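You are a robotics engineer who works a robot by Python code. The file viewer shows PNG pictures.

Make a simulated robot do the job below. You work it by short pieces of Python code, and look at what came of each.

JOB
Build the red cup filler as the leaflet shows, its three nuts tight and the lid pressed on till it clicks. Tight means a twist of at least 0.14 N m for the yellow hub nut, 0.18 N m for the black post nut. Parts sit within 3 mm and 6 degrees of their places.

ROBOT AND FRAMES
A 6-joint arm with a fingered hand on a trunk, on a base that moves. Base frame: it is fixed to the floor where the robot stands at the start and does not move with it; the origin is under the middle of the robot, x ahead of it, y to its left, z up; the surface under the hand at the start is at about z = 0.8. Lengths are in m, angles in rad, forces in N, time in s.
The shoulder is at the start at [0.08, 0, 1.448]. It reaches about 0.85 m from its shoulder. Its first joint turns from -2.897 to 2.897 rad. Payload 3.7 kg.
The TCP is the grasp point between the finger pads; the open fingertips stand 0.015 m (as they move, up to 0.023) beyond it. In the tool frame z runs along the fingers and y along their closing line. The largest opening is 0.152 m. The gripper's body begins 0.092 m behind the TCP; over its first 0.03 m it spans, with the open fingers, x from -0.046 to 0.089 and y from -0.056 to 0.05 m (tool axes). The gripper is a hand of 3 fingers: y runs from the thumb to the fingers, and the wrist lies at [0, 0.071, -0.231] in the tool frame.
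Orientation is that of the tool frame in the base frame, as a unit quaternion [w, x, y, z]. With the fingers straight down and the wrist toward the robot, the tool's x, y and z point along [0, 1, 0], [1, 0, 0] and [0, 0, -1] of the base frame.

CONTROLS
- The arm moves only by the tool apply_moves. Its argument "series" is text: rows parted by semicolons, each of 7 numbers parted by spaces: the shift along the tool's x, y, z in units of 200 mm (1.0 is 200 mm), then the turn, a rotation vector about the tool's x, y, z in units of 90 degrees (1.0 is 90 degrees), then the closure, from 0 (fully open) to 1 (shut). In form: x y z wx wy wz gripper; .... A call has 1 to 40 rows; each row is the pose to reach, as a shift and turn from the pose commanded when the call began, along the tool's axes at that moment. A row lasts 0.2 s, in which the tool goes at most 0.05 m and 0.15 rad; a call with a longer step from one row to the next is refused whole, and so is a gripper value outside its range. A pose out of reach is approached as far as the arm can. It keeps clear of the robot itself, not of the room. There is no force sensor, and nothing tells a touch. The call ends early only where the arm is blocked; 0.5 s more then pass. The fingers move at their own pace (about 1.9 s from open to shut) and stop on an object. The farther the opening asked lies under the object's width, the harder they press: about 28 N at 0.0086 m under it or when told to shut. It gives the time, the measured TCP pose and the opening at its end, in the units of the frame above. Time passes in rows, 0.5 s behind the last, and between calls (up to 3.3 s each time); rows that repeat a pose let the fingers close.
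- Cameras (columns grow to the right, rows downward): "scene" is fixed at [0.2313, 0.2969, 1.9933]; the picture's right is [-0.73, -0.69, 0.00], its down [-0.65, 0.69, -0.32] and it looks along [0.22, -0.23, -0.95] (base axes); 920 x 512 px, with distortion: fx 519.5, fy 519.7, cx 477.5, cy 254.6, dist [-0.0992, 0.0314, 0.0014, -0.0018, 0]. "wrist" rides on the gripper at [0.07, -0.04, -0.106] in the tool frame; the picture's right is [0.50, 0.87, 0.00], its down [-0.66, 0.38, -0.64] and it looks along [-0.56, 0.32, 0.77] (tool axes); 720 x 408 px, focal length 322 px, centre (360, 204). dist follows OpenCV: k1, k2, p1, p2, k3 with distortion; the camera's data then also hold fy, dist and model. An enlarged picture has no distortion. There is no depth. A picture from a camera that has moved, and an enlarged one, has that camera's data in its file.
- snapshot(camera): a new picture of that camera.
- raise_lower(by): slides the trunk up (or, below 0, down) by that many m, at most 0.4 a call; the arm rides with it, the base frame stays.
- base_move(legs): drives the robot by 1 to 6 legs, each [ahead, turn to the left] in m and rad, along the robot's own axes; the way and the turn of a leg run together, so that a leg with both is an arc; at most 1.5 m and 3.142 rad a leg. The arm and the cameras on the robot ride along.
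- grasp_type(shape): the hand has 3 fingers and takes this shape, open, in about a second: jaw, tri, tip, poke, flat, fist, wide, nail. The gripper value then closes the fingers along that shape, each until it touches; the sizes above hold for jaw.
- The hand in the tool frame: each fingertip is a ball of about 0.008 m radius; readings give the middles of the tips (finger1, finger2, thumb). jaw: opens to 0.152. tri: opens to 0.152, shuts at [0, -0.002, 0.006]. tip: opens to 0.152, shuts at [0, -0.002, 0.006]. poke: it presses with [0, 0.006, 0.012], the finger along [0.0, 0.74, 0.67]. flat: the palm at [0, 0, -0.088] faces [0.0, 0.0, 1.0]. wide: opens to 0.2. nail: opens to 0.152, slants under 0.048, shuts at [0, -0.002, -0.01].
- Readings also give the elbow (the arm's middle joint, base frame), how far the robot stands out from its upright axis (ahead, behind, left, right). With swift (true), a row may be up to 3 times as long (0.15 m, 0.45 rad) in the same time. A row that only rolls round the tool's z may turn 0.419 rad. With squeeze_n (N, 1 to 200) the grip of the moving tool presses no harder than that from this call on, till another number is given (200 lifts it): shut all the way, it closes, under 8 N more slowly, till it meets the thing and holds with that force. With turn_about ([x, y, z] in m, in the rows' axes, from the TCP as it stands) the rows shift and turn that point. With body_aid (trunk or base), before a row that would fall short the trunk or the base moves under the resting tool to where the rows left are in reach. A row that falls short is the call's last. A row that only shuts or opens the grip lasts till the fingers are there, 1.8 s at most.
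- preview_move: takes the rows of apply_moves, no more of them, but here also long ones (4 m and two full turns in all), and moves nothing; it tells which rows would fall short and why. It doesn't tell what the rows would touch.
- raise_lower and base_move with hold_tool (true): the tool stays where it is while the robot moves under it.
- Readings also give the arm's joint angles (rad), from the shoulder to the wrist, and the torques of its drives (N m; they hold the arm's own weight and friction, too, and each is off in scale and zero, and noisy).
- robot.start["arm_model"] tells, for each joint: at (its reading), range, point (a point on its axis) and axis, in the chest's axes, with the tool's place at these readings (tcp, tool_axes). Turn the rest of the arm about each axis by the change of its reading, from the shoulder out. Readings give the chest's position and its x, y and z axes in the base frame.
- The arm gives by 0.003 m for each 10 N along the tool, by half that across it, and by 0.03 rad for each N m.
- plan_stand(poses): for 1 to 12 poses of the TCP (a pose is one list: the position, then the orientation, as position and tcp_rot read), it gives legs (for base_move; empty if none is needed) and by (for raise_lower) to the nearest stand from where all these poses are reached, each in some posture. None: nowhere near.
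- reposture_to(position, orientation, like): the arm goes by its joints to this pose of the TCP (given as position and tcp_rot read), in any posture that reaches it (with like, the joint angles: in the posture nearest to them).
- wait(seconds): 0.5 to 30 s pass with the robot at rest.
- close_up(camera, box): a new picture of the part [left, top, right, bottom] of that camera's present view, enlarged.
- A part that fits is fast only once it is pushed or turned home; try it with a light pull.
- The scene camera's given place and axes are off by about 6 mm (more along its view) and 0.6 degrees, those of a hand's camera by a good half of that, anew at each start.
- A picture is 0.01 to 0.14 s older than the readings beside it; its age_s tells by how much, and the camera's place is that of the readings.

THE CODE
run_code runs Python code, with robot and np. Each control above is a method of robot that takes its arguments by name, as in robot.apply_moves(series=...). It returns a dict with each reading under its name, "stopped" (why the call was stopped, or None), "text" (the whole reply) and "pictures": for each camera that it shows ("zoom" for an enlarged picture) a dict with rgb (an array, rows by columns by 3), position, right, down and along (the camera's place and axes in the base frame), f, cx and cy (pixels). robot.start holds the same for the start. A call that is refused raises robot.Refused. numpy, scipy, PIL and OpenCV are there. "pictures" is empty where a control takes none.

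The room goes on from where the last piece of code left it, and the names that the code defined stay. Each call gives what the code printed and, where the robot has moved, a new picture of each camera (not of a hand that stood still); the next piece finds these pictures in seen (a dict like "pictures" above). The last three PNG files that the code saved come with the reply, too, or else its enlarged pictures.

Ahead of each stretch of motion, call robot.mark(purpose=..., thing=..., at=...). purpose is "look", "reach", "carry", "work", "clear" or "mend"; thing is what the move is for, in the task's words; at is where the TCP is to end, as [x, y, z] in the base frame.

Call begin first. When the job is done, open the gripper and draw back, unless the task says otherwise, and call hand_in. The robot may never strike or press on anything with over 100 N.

Request:
begin()

```text
The code runs in /workdir/runs/start0.
clock: 0.0
position: [0.4827, 0.2181, 0.9224]
tcp_rot: [0.0, 0.707, 0.707, 0.0]
width: 0.1519
shape: jaw
fingertips: [[0.0728, 0.0425, 0.0067], [-0.0733, 0.0413, 0.0057], [0.0001, -0.0836, 0.0062]]
joint angles: [-0.429, 0.81, 0.0, 0.565, 0.3, -2.011, 0.469]
joint torques: [-1.26, 19.95, 1.01, 1.94, -0.03, -0.61, 0.14]
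elbow: [0.3276, 0.1115, 1.2363]
trunk travel left (down, up): [-0.809, 0.031]
robot x, y, heading: [-0.0012, 0.001, 0.001]
stands out: [0.614, 0.268, 0.313, 0.304]
chest position: [0.0001, -0.0002, 1.4484]
chest axes: [[1.0, 0.0, 0.0], [0.0, 1.0, -0.0001], [0.0, 0.0001, 1.0]]
at 0 s; pictures: scene, wrist
```

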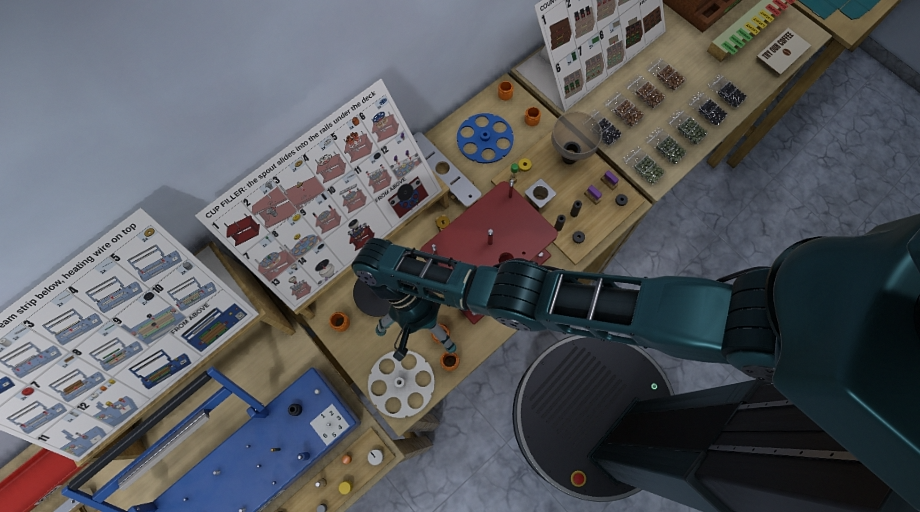

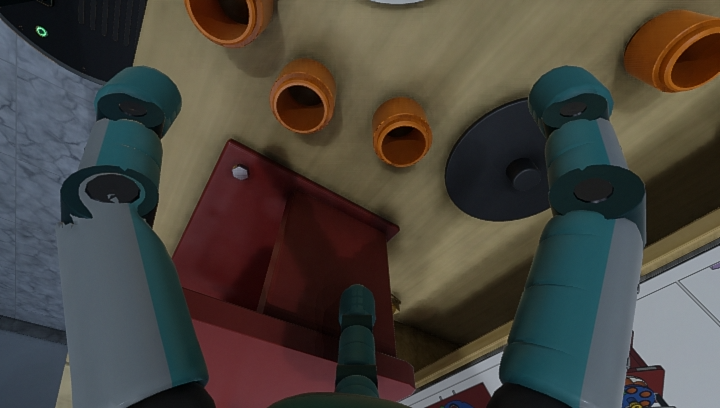

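```python
import cv2
from PIL import Image
print(robot.start.keys())
print(robot.start['arm_model'])
def zoom(cam, box, name):
    r = robot.close_up(camera=cam, box=box)
    p = r['pictures']['zoom']
    Image.fromarray(p['rgb']).save(name)
    return p
z = zoom('scene',[190,70,450,320],'leaf.png')
print({k:v for k,v in z.items() if k!='rgb'}, z['rgb'].shape)
print({k:v for k,v in robot.start['pictures']['scene'].items() if k!='rgb'})
print({k:v for k,v in robot.start['pictures']['wrist'].items() if k!='rgb'})
```

```text
dict_keys(['stopped', 'text', 'clock', 'position', 'tcp_rot', 'width', 'shape', 'fingertips', 'joint angles', 'joint torques', 'elbow', 'trunk travel left (down, up)', 'robot x, y, heading', 'stands out', 'chest position', 'chest axes', 'pictures', 'arm_model'])
{'at': [-0.43022, 0.81036, 0.0, 0.56601, 0.30072, -2.0101, 0.46914], 'range': [[-2.86234, 2.86234], [-1.15192, 2.16421], [0.0, 0.0], [0.03491, 2.56563], [-2.86234, 2.86234], [-2.00713, 0.95993], [-3.00197, 3.00197]], 'point': [[0.0799, -0.0001, 0.0983], [0.0799, -0.0001, 0.0001], [0.1474, 0.0308, -0.0705], [0.3267, 0.1131, -0.2098], [0.3952, 0.1446, -0.2603], [0.5539, 0.2174, -0.2947], [0.5089, 0.2174, -0.3483]], 'axis': [[0.0, 0.0001, -1.0], [0.417, -0.9089, -0.0001], [0.0, 0.0, 0.0], [0.417, -0.9089, -0.0001], [0.8918, 0.4092, -0.1931], [0.3463, -0.8919, -0.2907], [-0.6428, 0.0001, -0.766]], 'slides': [False, False, False, False, False, False, False], 'tcp': [0.4832, 0.2174, -0.5253], 'tool_axes': [[0.0, 1.0, 0.0001], [1.0, 0.0, 0.0], [0.0, 0.0001, -1.0]]}
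{'position': array([0.2313, 0.2969, 1.9933]), 'right': array([-0.7261, -0.6876,  0.    ]), 'down': array([-0.6521,  0.6886, -0.3172]), 'along': array([ 0.2181, -0.2303, -0.9484]), 'f': 1023.9, 'cx': 781.3, 'cy': 378.9, 'age_s': 0.108} (511, 920, 3)
{'position': array([0.2313, 0.2969, 1.9933]), 'right': array([-0.7261, -0.6876,  0.    ]), 'down': array([-0.6521,  0.6886, -0.3172]), 'along': array([ 0.2181, -0.2303, -0.9484]), 'f': 519.5, 'cx': 477.5, 'cy': 254.6, 'fy': 519.7, 'dist': array([-0.0992,  0.0314,  0.0014, -0.0018,  0.    ]), 'model': 'radial', 'age_s': 0.108}
{'position': array([0.4424, 0.2881, 1.0271]), 'right': array([0.8654, 0.5011, 0.0015]), 'down': array([ 0.3828, -0.6631,  0.6432]), 'along': array([ 0.3233, -0.5561, -0.7657]), 'f': 322.1, 'cx': 360.0, 'cy': 204.0, 'age_s': 0.034}
at 0 s; pictures: leaf.png
```

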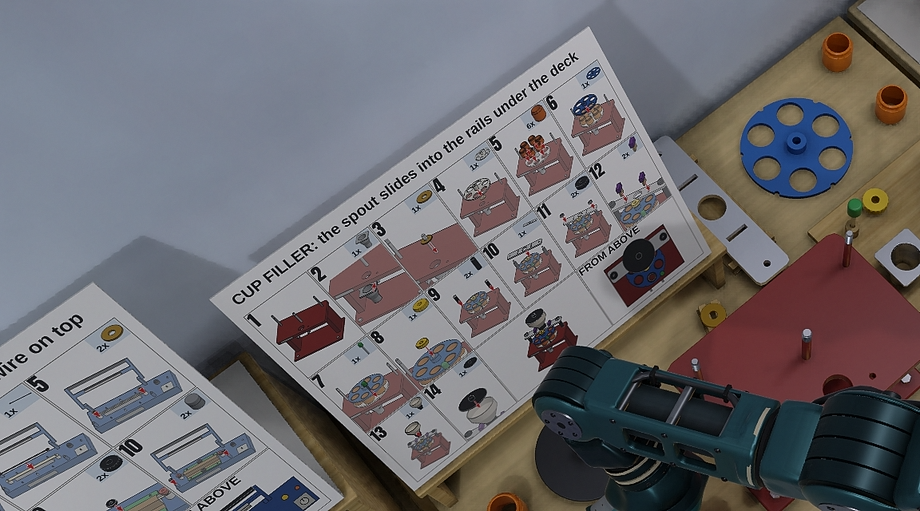

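```python
import pickle
def cam_ray(c,u,v):
    if 'dist' in c:
        K=np.array([[c['f'],0,c['cx']],[0,c.get('fy',c['f']),c['cy']],[0,0,1.]])
        x,y=cv2.undistortPointsIter(np.array([[[u,v]]],float),K,np.array(c['dist'],float),None,None,(3,100,1e-9))[0,0] if hasattr(cv2,'undistortPointsIter') else cv2.undistortPoints(np.array([[[u,v]]],float),K,np.array(c['dist'],float))[0,0]
    else:
        x=(u-c['cx'])/c['f']; y=(v-c['cy'])/c['f']
    d=c['right']*x+c['down']*y+c['along']
    return d/np.linalg.norm(d)
def hit(c,u,v,z):
    d=cam_ray(c,u,v); t=(z-c['position'][2])/d[2]
    return c['position']+t*d
def proj(c,P):
    P=np.asarray(P,float); d=P-c['position']
    X=d@c['right'];Y=d@c['down'];Z=d@c['along']
    x=X/Z;y=Y/Z
    if 'dist' in c:
        k1,k2,p1,p2,k3=c['dist']; r2=x*x+y*y; k=1+k1*r2+k2*r2**2+k3*r2**3
        x,y=x*k+2*p1*x*y+p2*(r2+2*x*x), y*k+p1*(r2+2*y*y)+2*p2*x*y
    return np.stack([c['f']*x+c['cx'],c.get('fy',c['f'])*y+c['cy']],-1)
S0=robot.start['pictures']['scene']; W0=robot.start['pictures']['wrist']
def tiles(x0,y0,x1,y1,cam='scene',w=150,h=83):
    out=[]
    xs=np.linspace(x0,x1-w,int(np.ceil((x1-x0-w)/(w*0.88)))+1)
    ys=np.linspace(y0,y1-h,int(np.ceil((y1-y0-h)/(h*0.85)))+1)
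    for y in ys:
        for x in xs:
            out.append(robot.close_up(camera=cam,box=[int(x),int(y),int(x)+w,int(y)+h])['pictures']['zoom'])
    return out
def render(tl,P):
    # P HxWx3 points
    img=np.zeros(P.shape[:2]+(3,),np.float32); best=np.zeros(P.shape[:2])
    for t in tl:
        uv=proj(t,P).astype(np.float32); H,W=t['rgb'].shape[:2]
        m=np.minimum(np.minimum(uv[...,0],W-1-uv[...,0]),np.minimum(uv[...,1],H-1-uv[...,1]))
        s=cv2.remap(t['rgb'],uv[...,0],uv[...,1],cv2.INTER_CUBIC)
        k=m>best; img[k]=s[k]; best[k]=m[k]
    return img.astype(np.uint8)
TL=tiles(190,70,450,320)
print(len(TL), TL[0]['f'])
# leaflet corners in first zoom: TL,TR,BR,BL
cs=[(211,301),(589,27),(712,253),(416,491)]
rays=np.array([cam_ray(z,*c) for c in cs])
# parallelogram: a r0 + c r2 = b r1 + d r3
A=np.stack([rays[0],-rays[1],rays[2],-rays[3]],1)
s=np.linalg.svd(A)[2][-1]; s=s/s[3]*1.25
C=z['position']+rays*s[:,None]; print(C, np.linalg.norm(C[1]-C[0]),np.linalg.norm(C[3]-C[0]))
def leafimg(u0,u1,v0,v1,W):
    asp=np.linalg.norm(C[3]-C[0])*(v1-v0)/(np.linalg.norm(C[1]-C[0])*(u1-u0))
    U,V=np.meshgrid(np.linspace(u0,u1,W),np.linspace(v0,v1,int(W*asp)))
    P=C[0]+U[...,None]*(C[1]-C[0])+V[...,None]*(C[3]-C[0])
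    return render(TL,P)
Image.fromarray(leafimg(0,1,0,1,1600)).save('leaf_flat.png')
```

```text
8 2963.6
[[ 0.86671862  0.39171538  1.11953143]
 [ 0.82866768 -0.05188842  1.12667173]
 [ 0.66841857 -0.04083094  0.84913458]
 [ 0.70646952  0.40277287  0.84199428]] 0.4452900118495829 0.32066947506023186
at 0 s; pictures: leaf_flat.png
```

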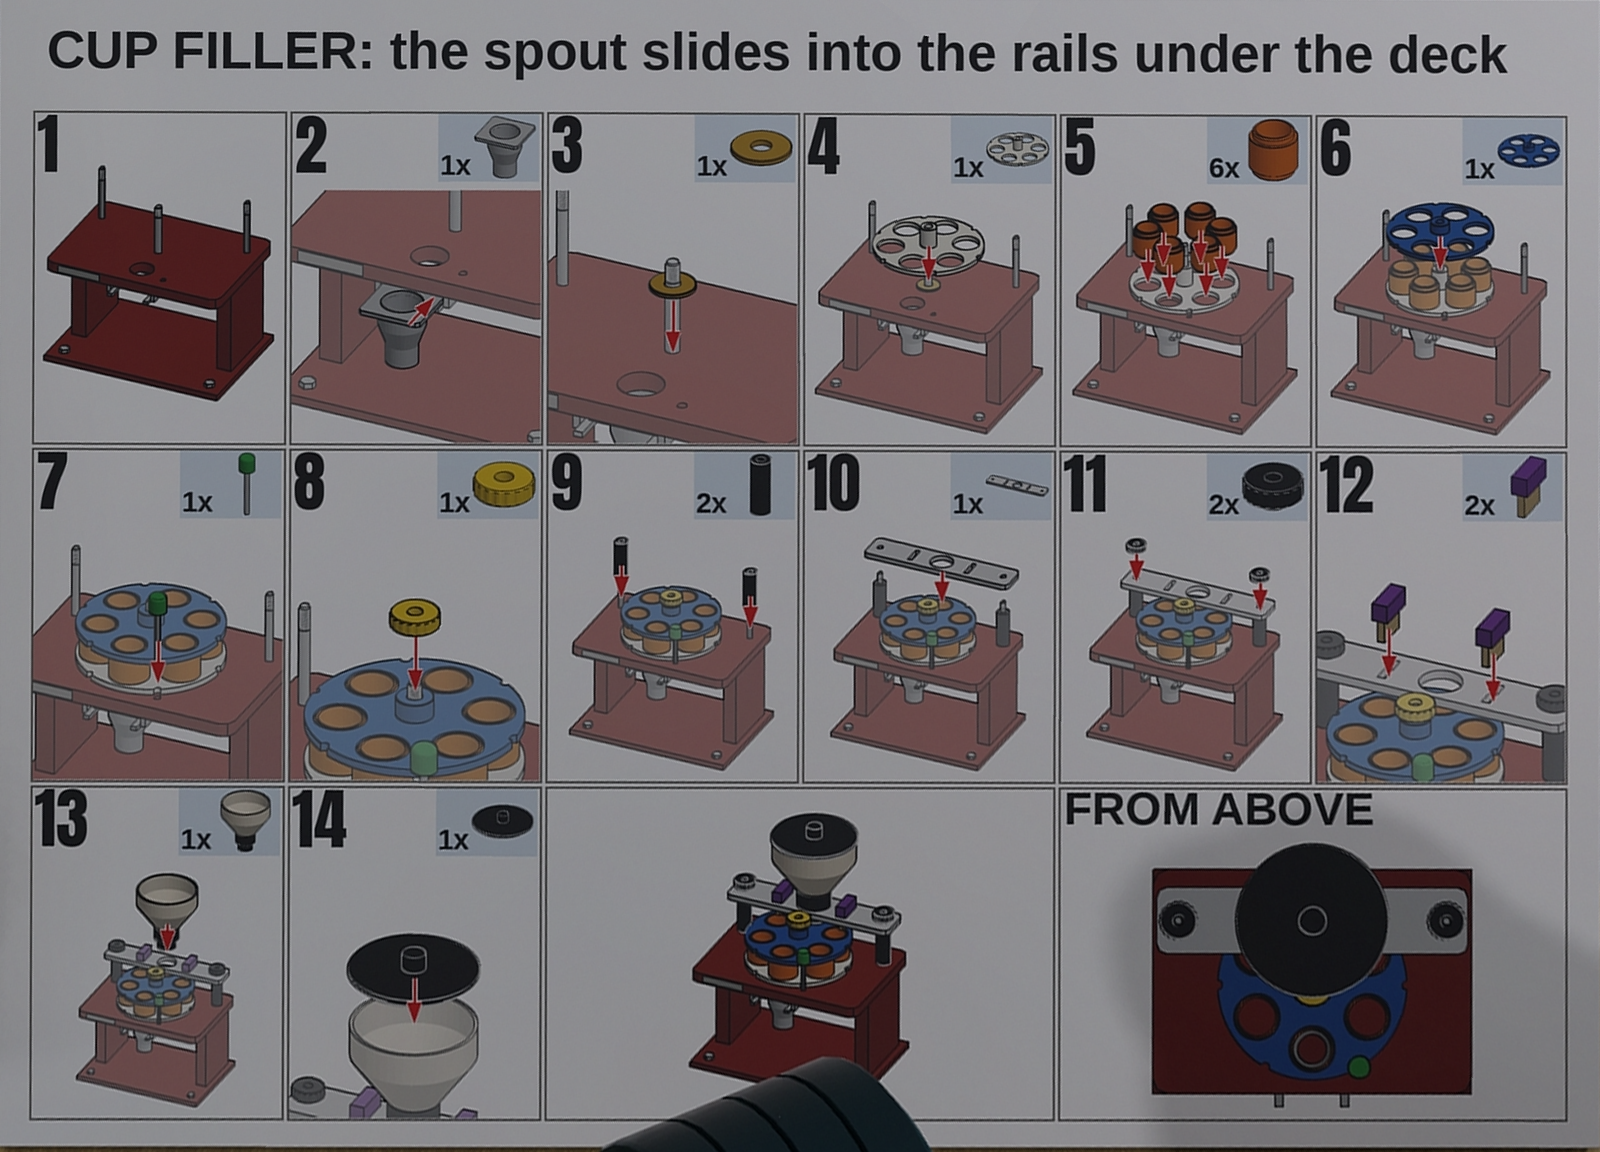

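```python
def bright(a,g=0.7): return (255*(a/255.)**g).astype(np.uint8)
Image.fromarray(bright(leafimg(0,0.51,0.09,0.69,1500))).save('l1.png')
Image.fromarray(bright(leafimg(0.49,1,0.09,0.69,1500))).save('l2.png')
Image.fromarray(bright(leafimg(0.33,1,0.67,1,1600))).save('l3.png')
```

```text
at 0 s; pictures: l1.png, l2.png, l3.png
```

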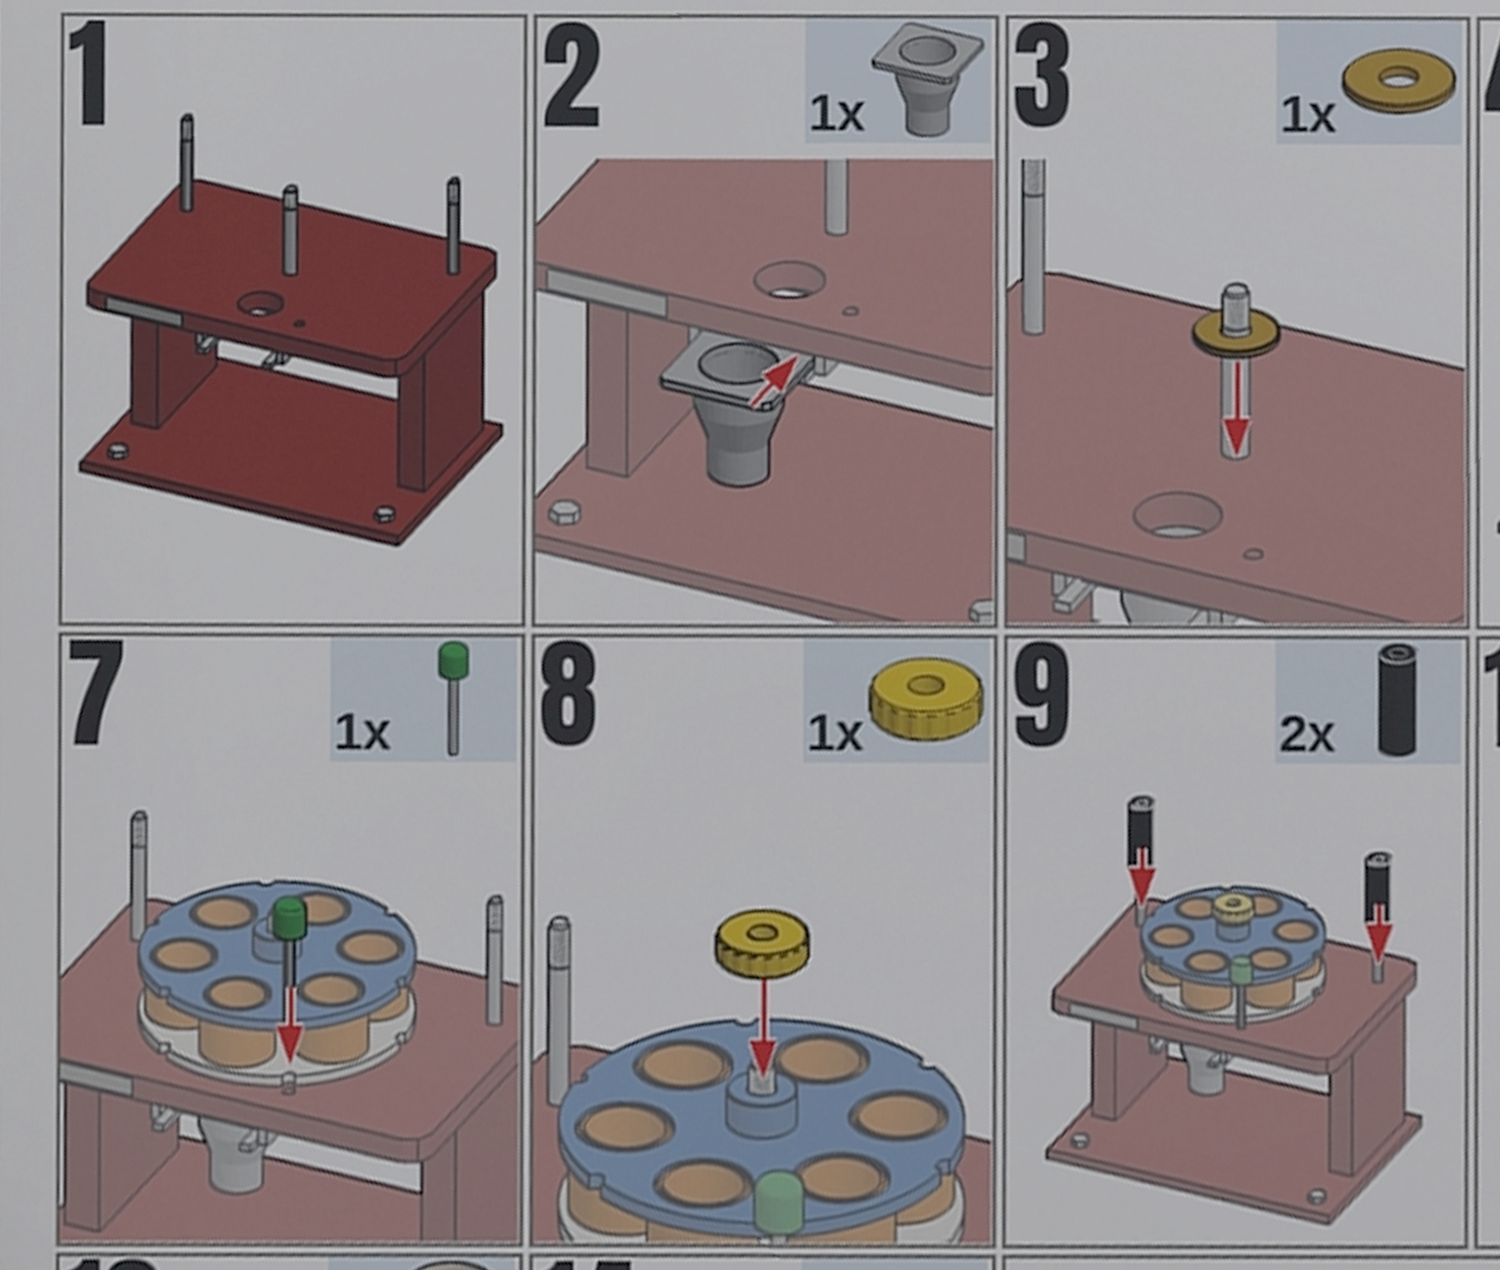

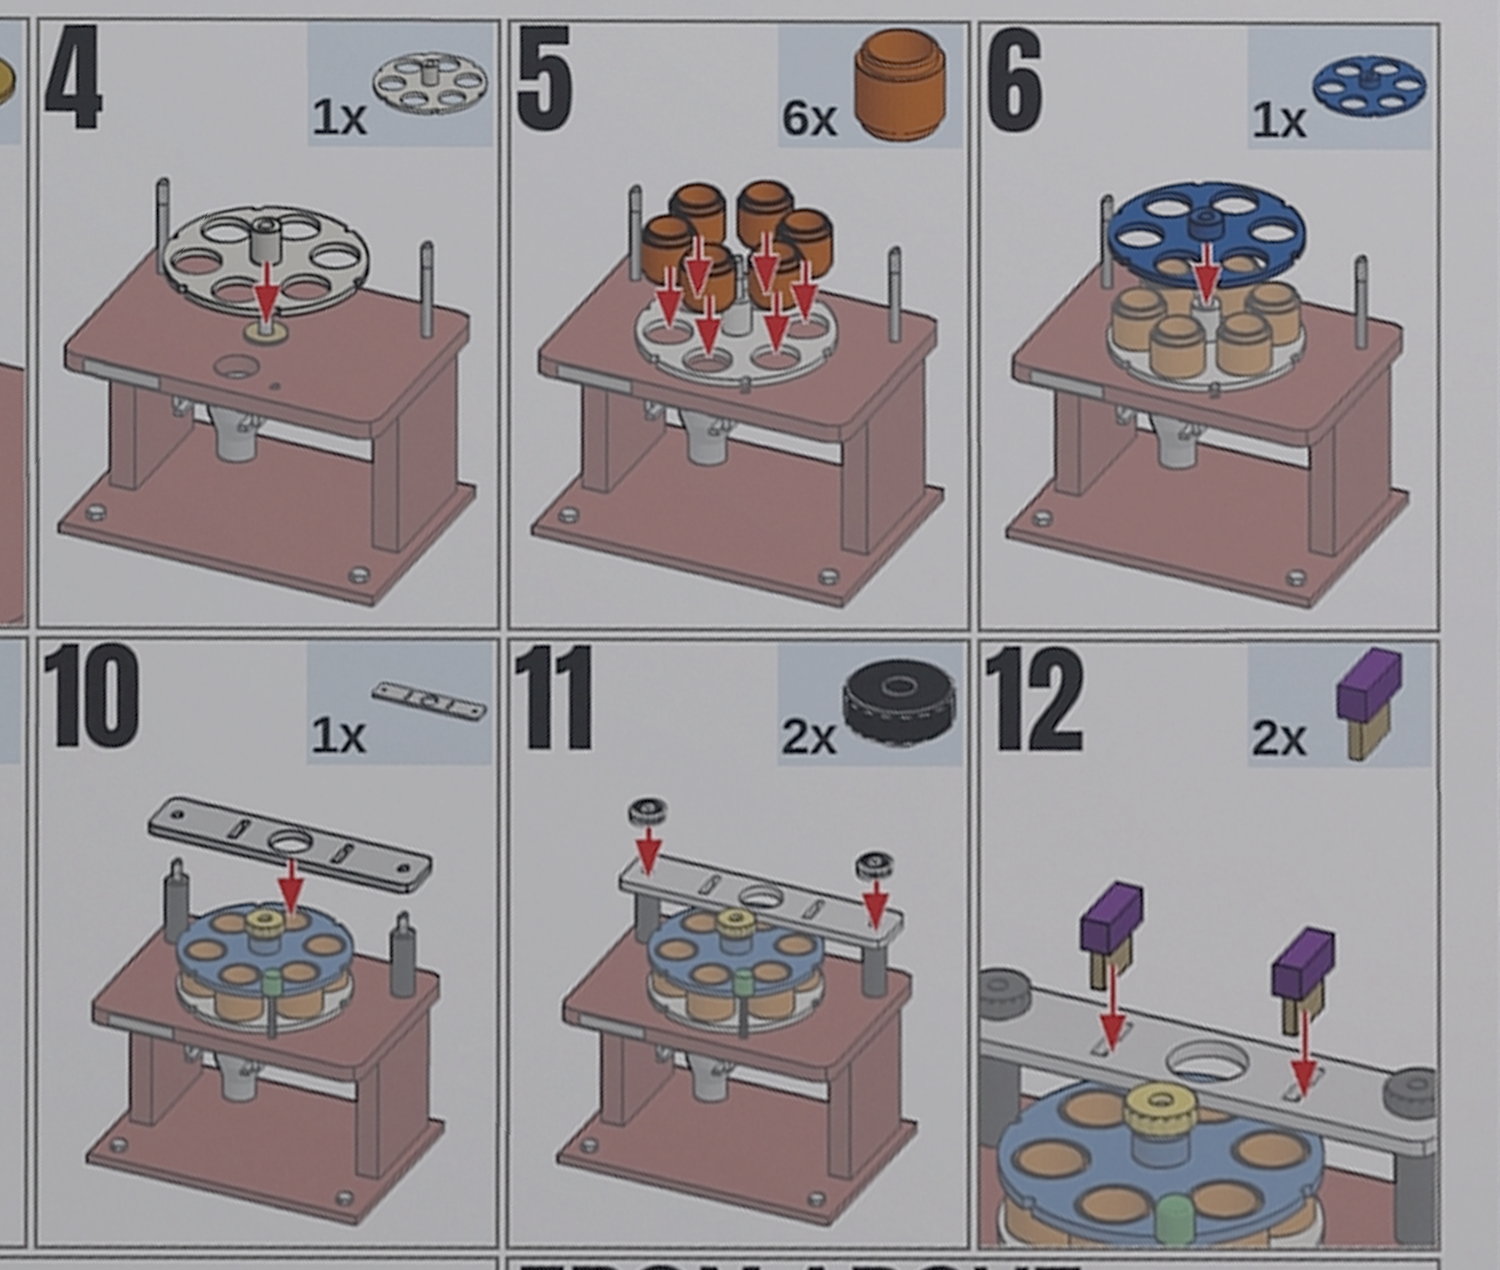

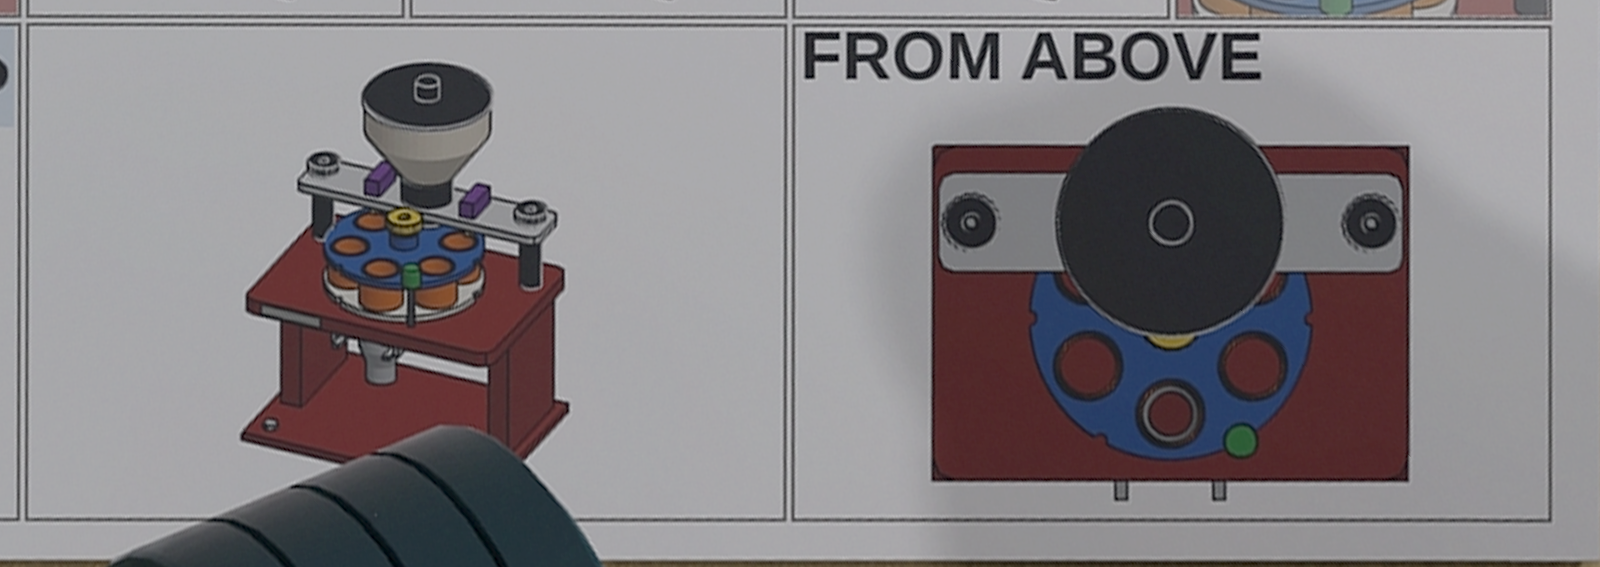

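```python
TT=tiles(290,60,670,450)
print(len(TT))
def ortho(tl,x0,x1,y0,y1,z,ppm):
    # image: up = +x, left = +y
    X,Y=np.meshgrid(np.arange(x1,x0,-1/ppm),np.arange(y1,y0,-1/ppm),indexing='ij')
    P=np.stack([X,Y,np.full_like(X,z)],-1)
    return render(tl,P)
def grid(img,x0,x1,y0,y1,ppm,step=0.05):
    img=img.copy()
    for x in np.arange(np.ceil(x0/step)*step,x1,step):
        r=int(round((x1-x)*ppm)); cv2.line(img,(0,r),(12,r),(255,255,0),1); cv2.putText(img,'%.2f'%x,(14,r+4),0,0.4,(255,255,0),1)
        for y in np.arange(np.ceil(y0/step)*step,y1,step):
            c=int(round((y1-y)*ppm)); cv2.drawMarker(img,(c,r),(0,255,255),0,5,1)
    for y in np.arange(np.ceil(y0/step)*step,y1,step):
        c=int(round((y1-y)*ppm)); cv2.line(img,(c,0),(c,12),(255,255,0),1); cv2.putText(img,'%.2f'%y,(c-16,24),0,0.4,(255,255,0),1)
    return img
a=(0.2,0.78,-0.5,0.55)
Image.fromarray(grid(bright(ortho(TT,*a,0.8,1700)),*a,1700)).save('top.png')
```

```text
18
at 0 s; pictures: top.png
```

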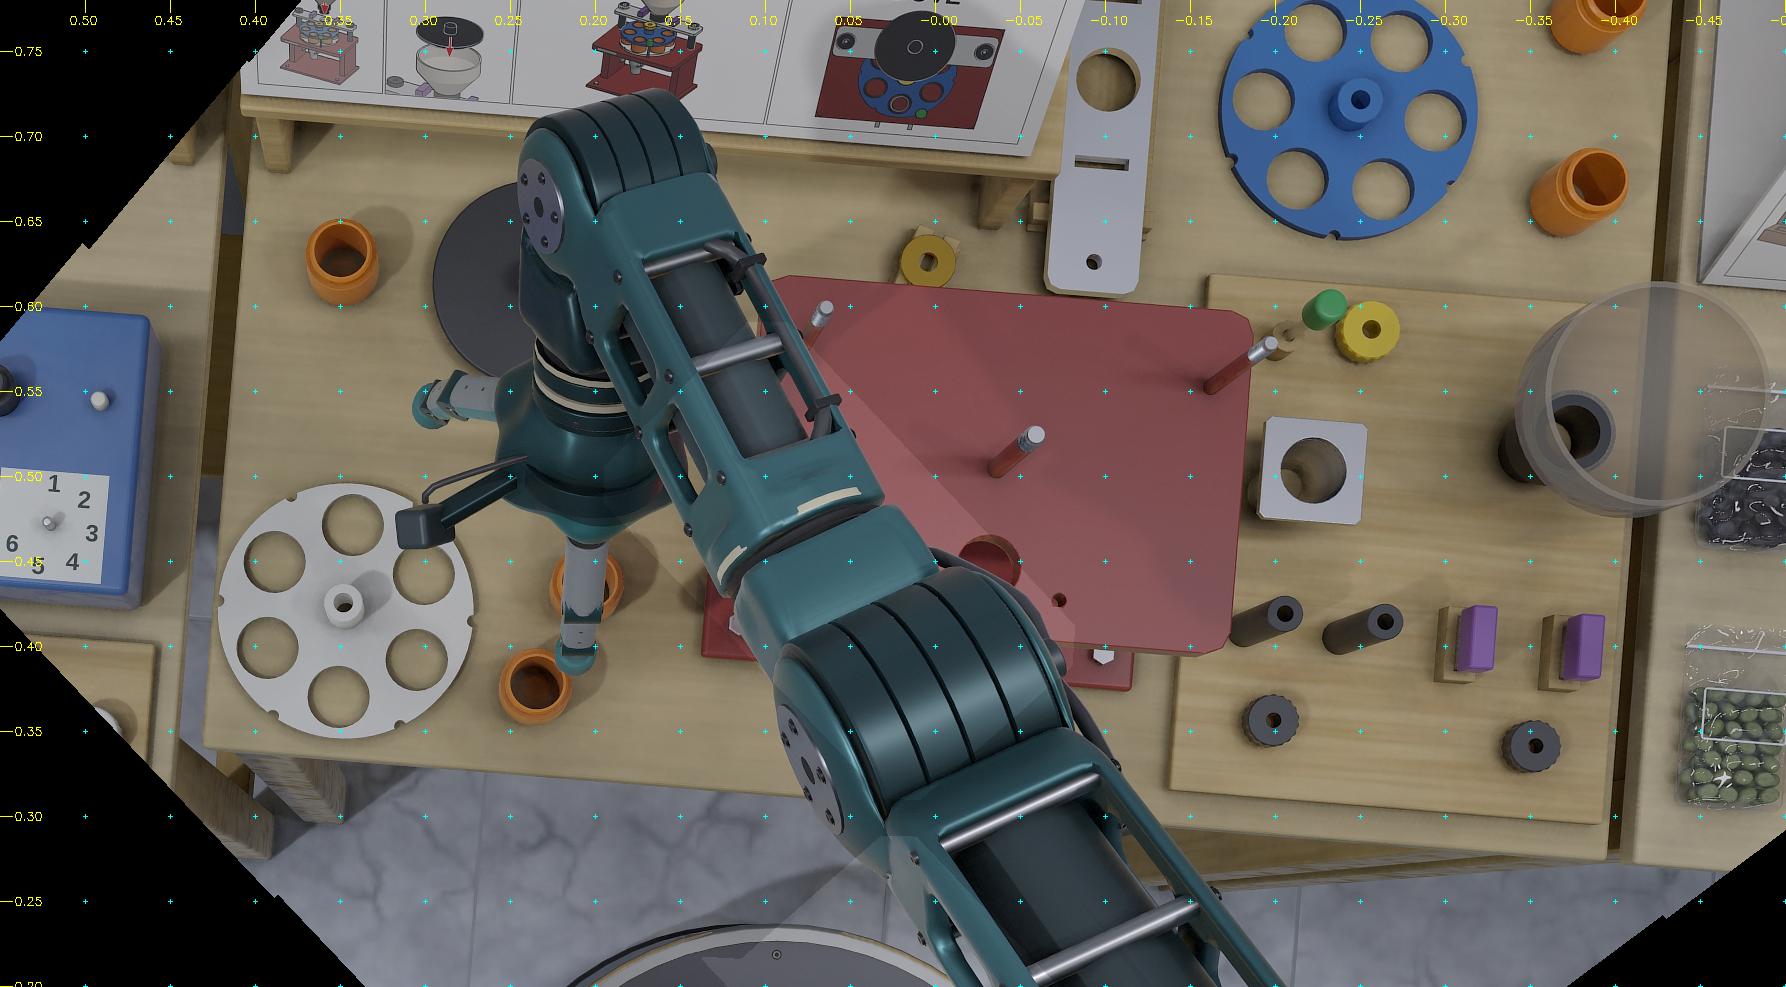

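```python
a=(0.28,0.64,-0.52,-0.1)
Image.fromarray(grid(bright(ortho(TT,*a,0.8,3600)),*a,3600)).save('top_r.png')
a=(0.55,0.9,-0.47,0.05)
Image.fromarray(grid(bright(ortho(TT,*a,0.8,3000)),*a,3000)).save('top_b.png')
zw=robot.close_up(camera='wrist',box=[150,120,470,408])['pictures']['zoom']
Image.fromarray(bright(zw['rgb'],0.55)).save('w.png')
```

```text
at 0 s; pictures: top_r.png, top_b.png, w.png
```

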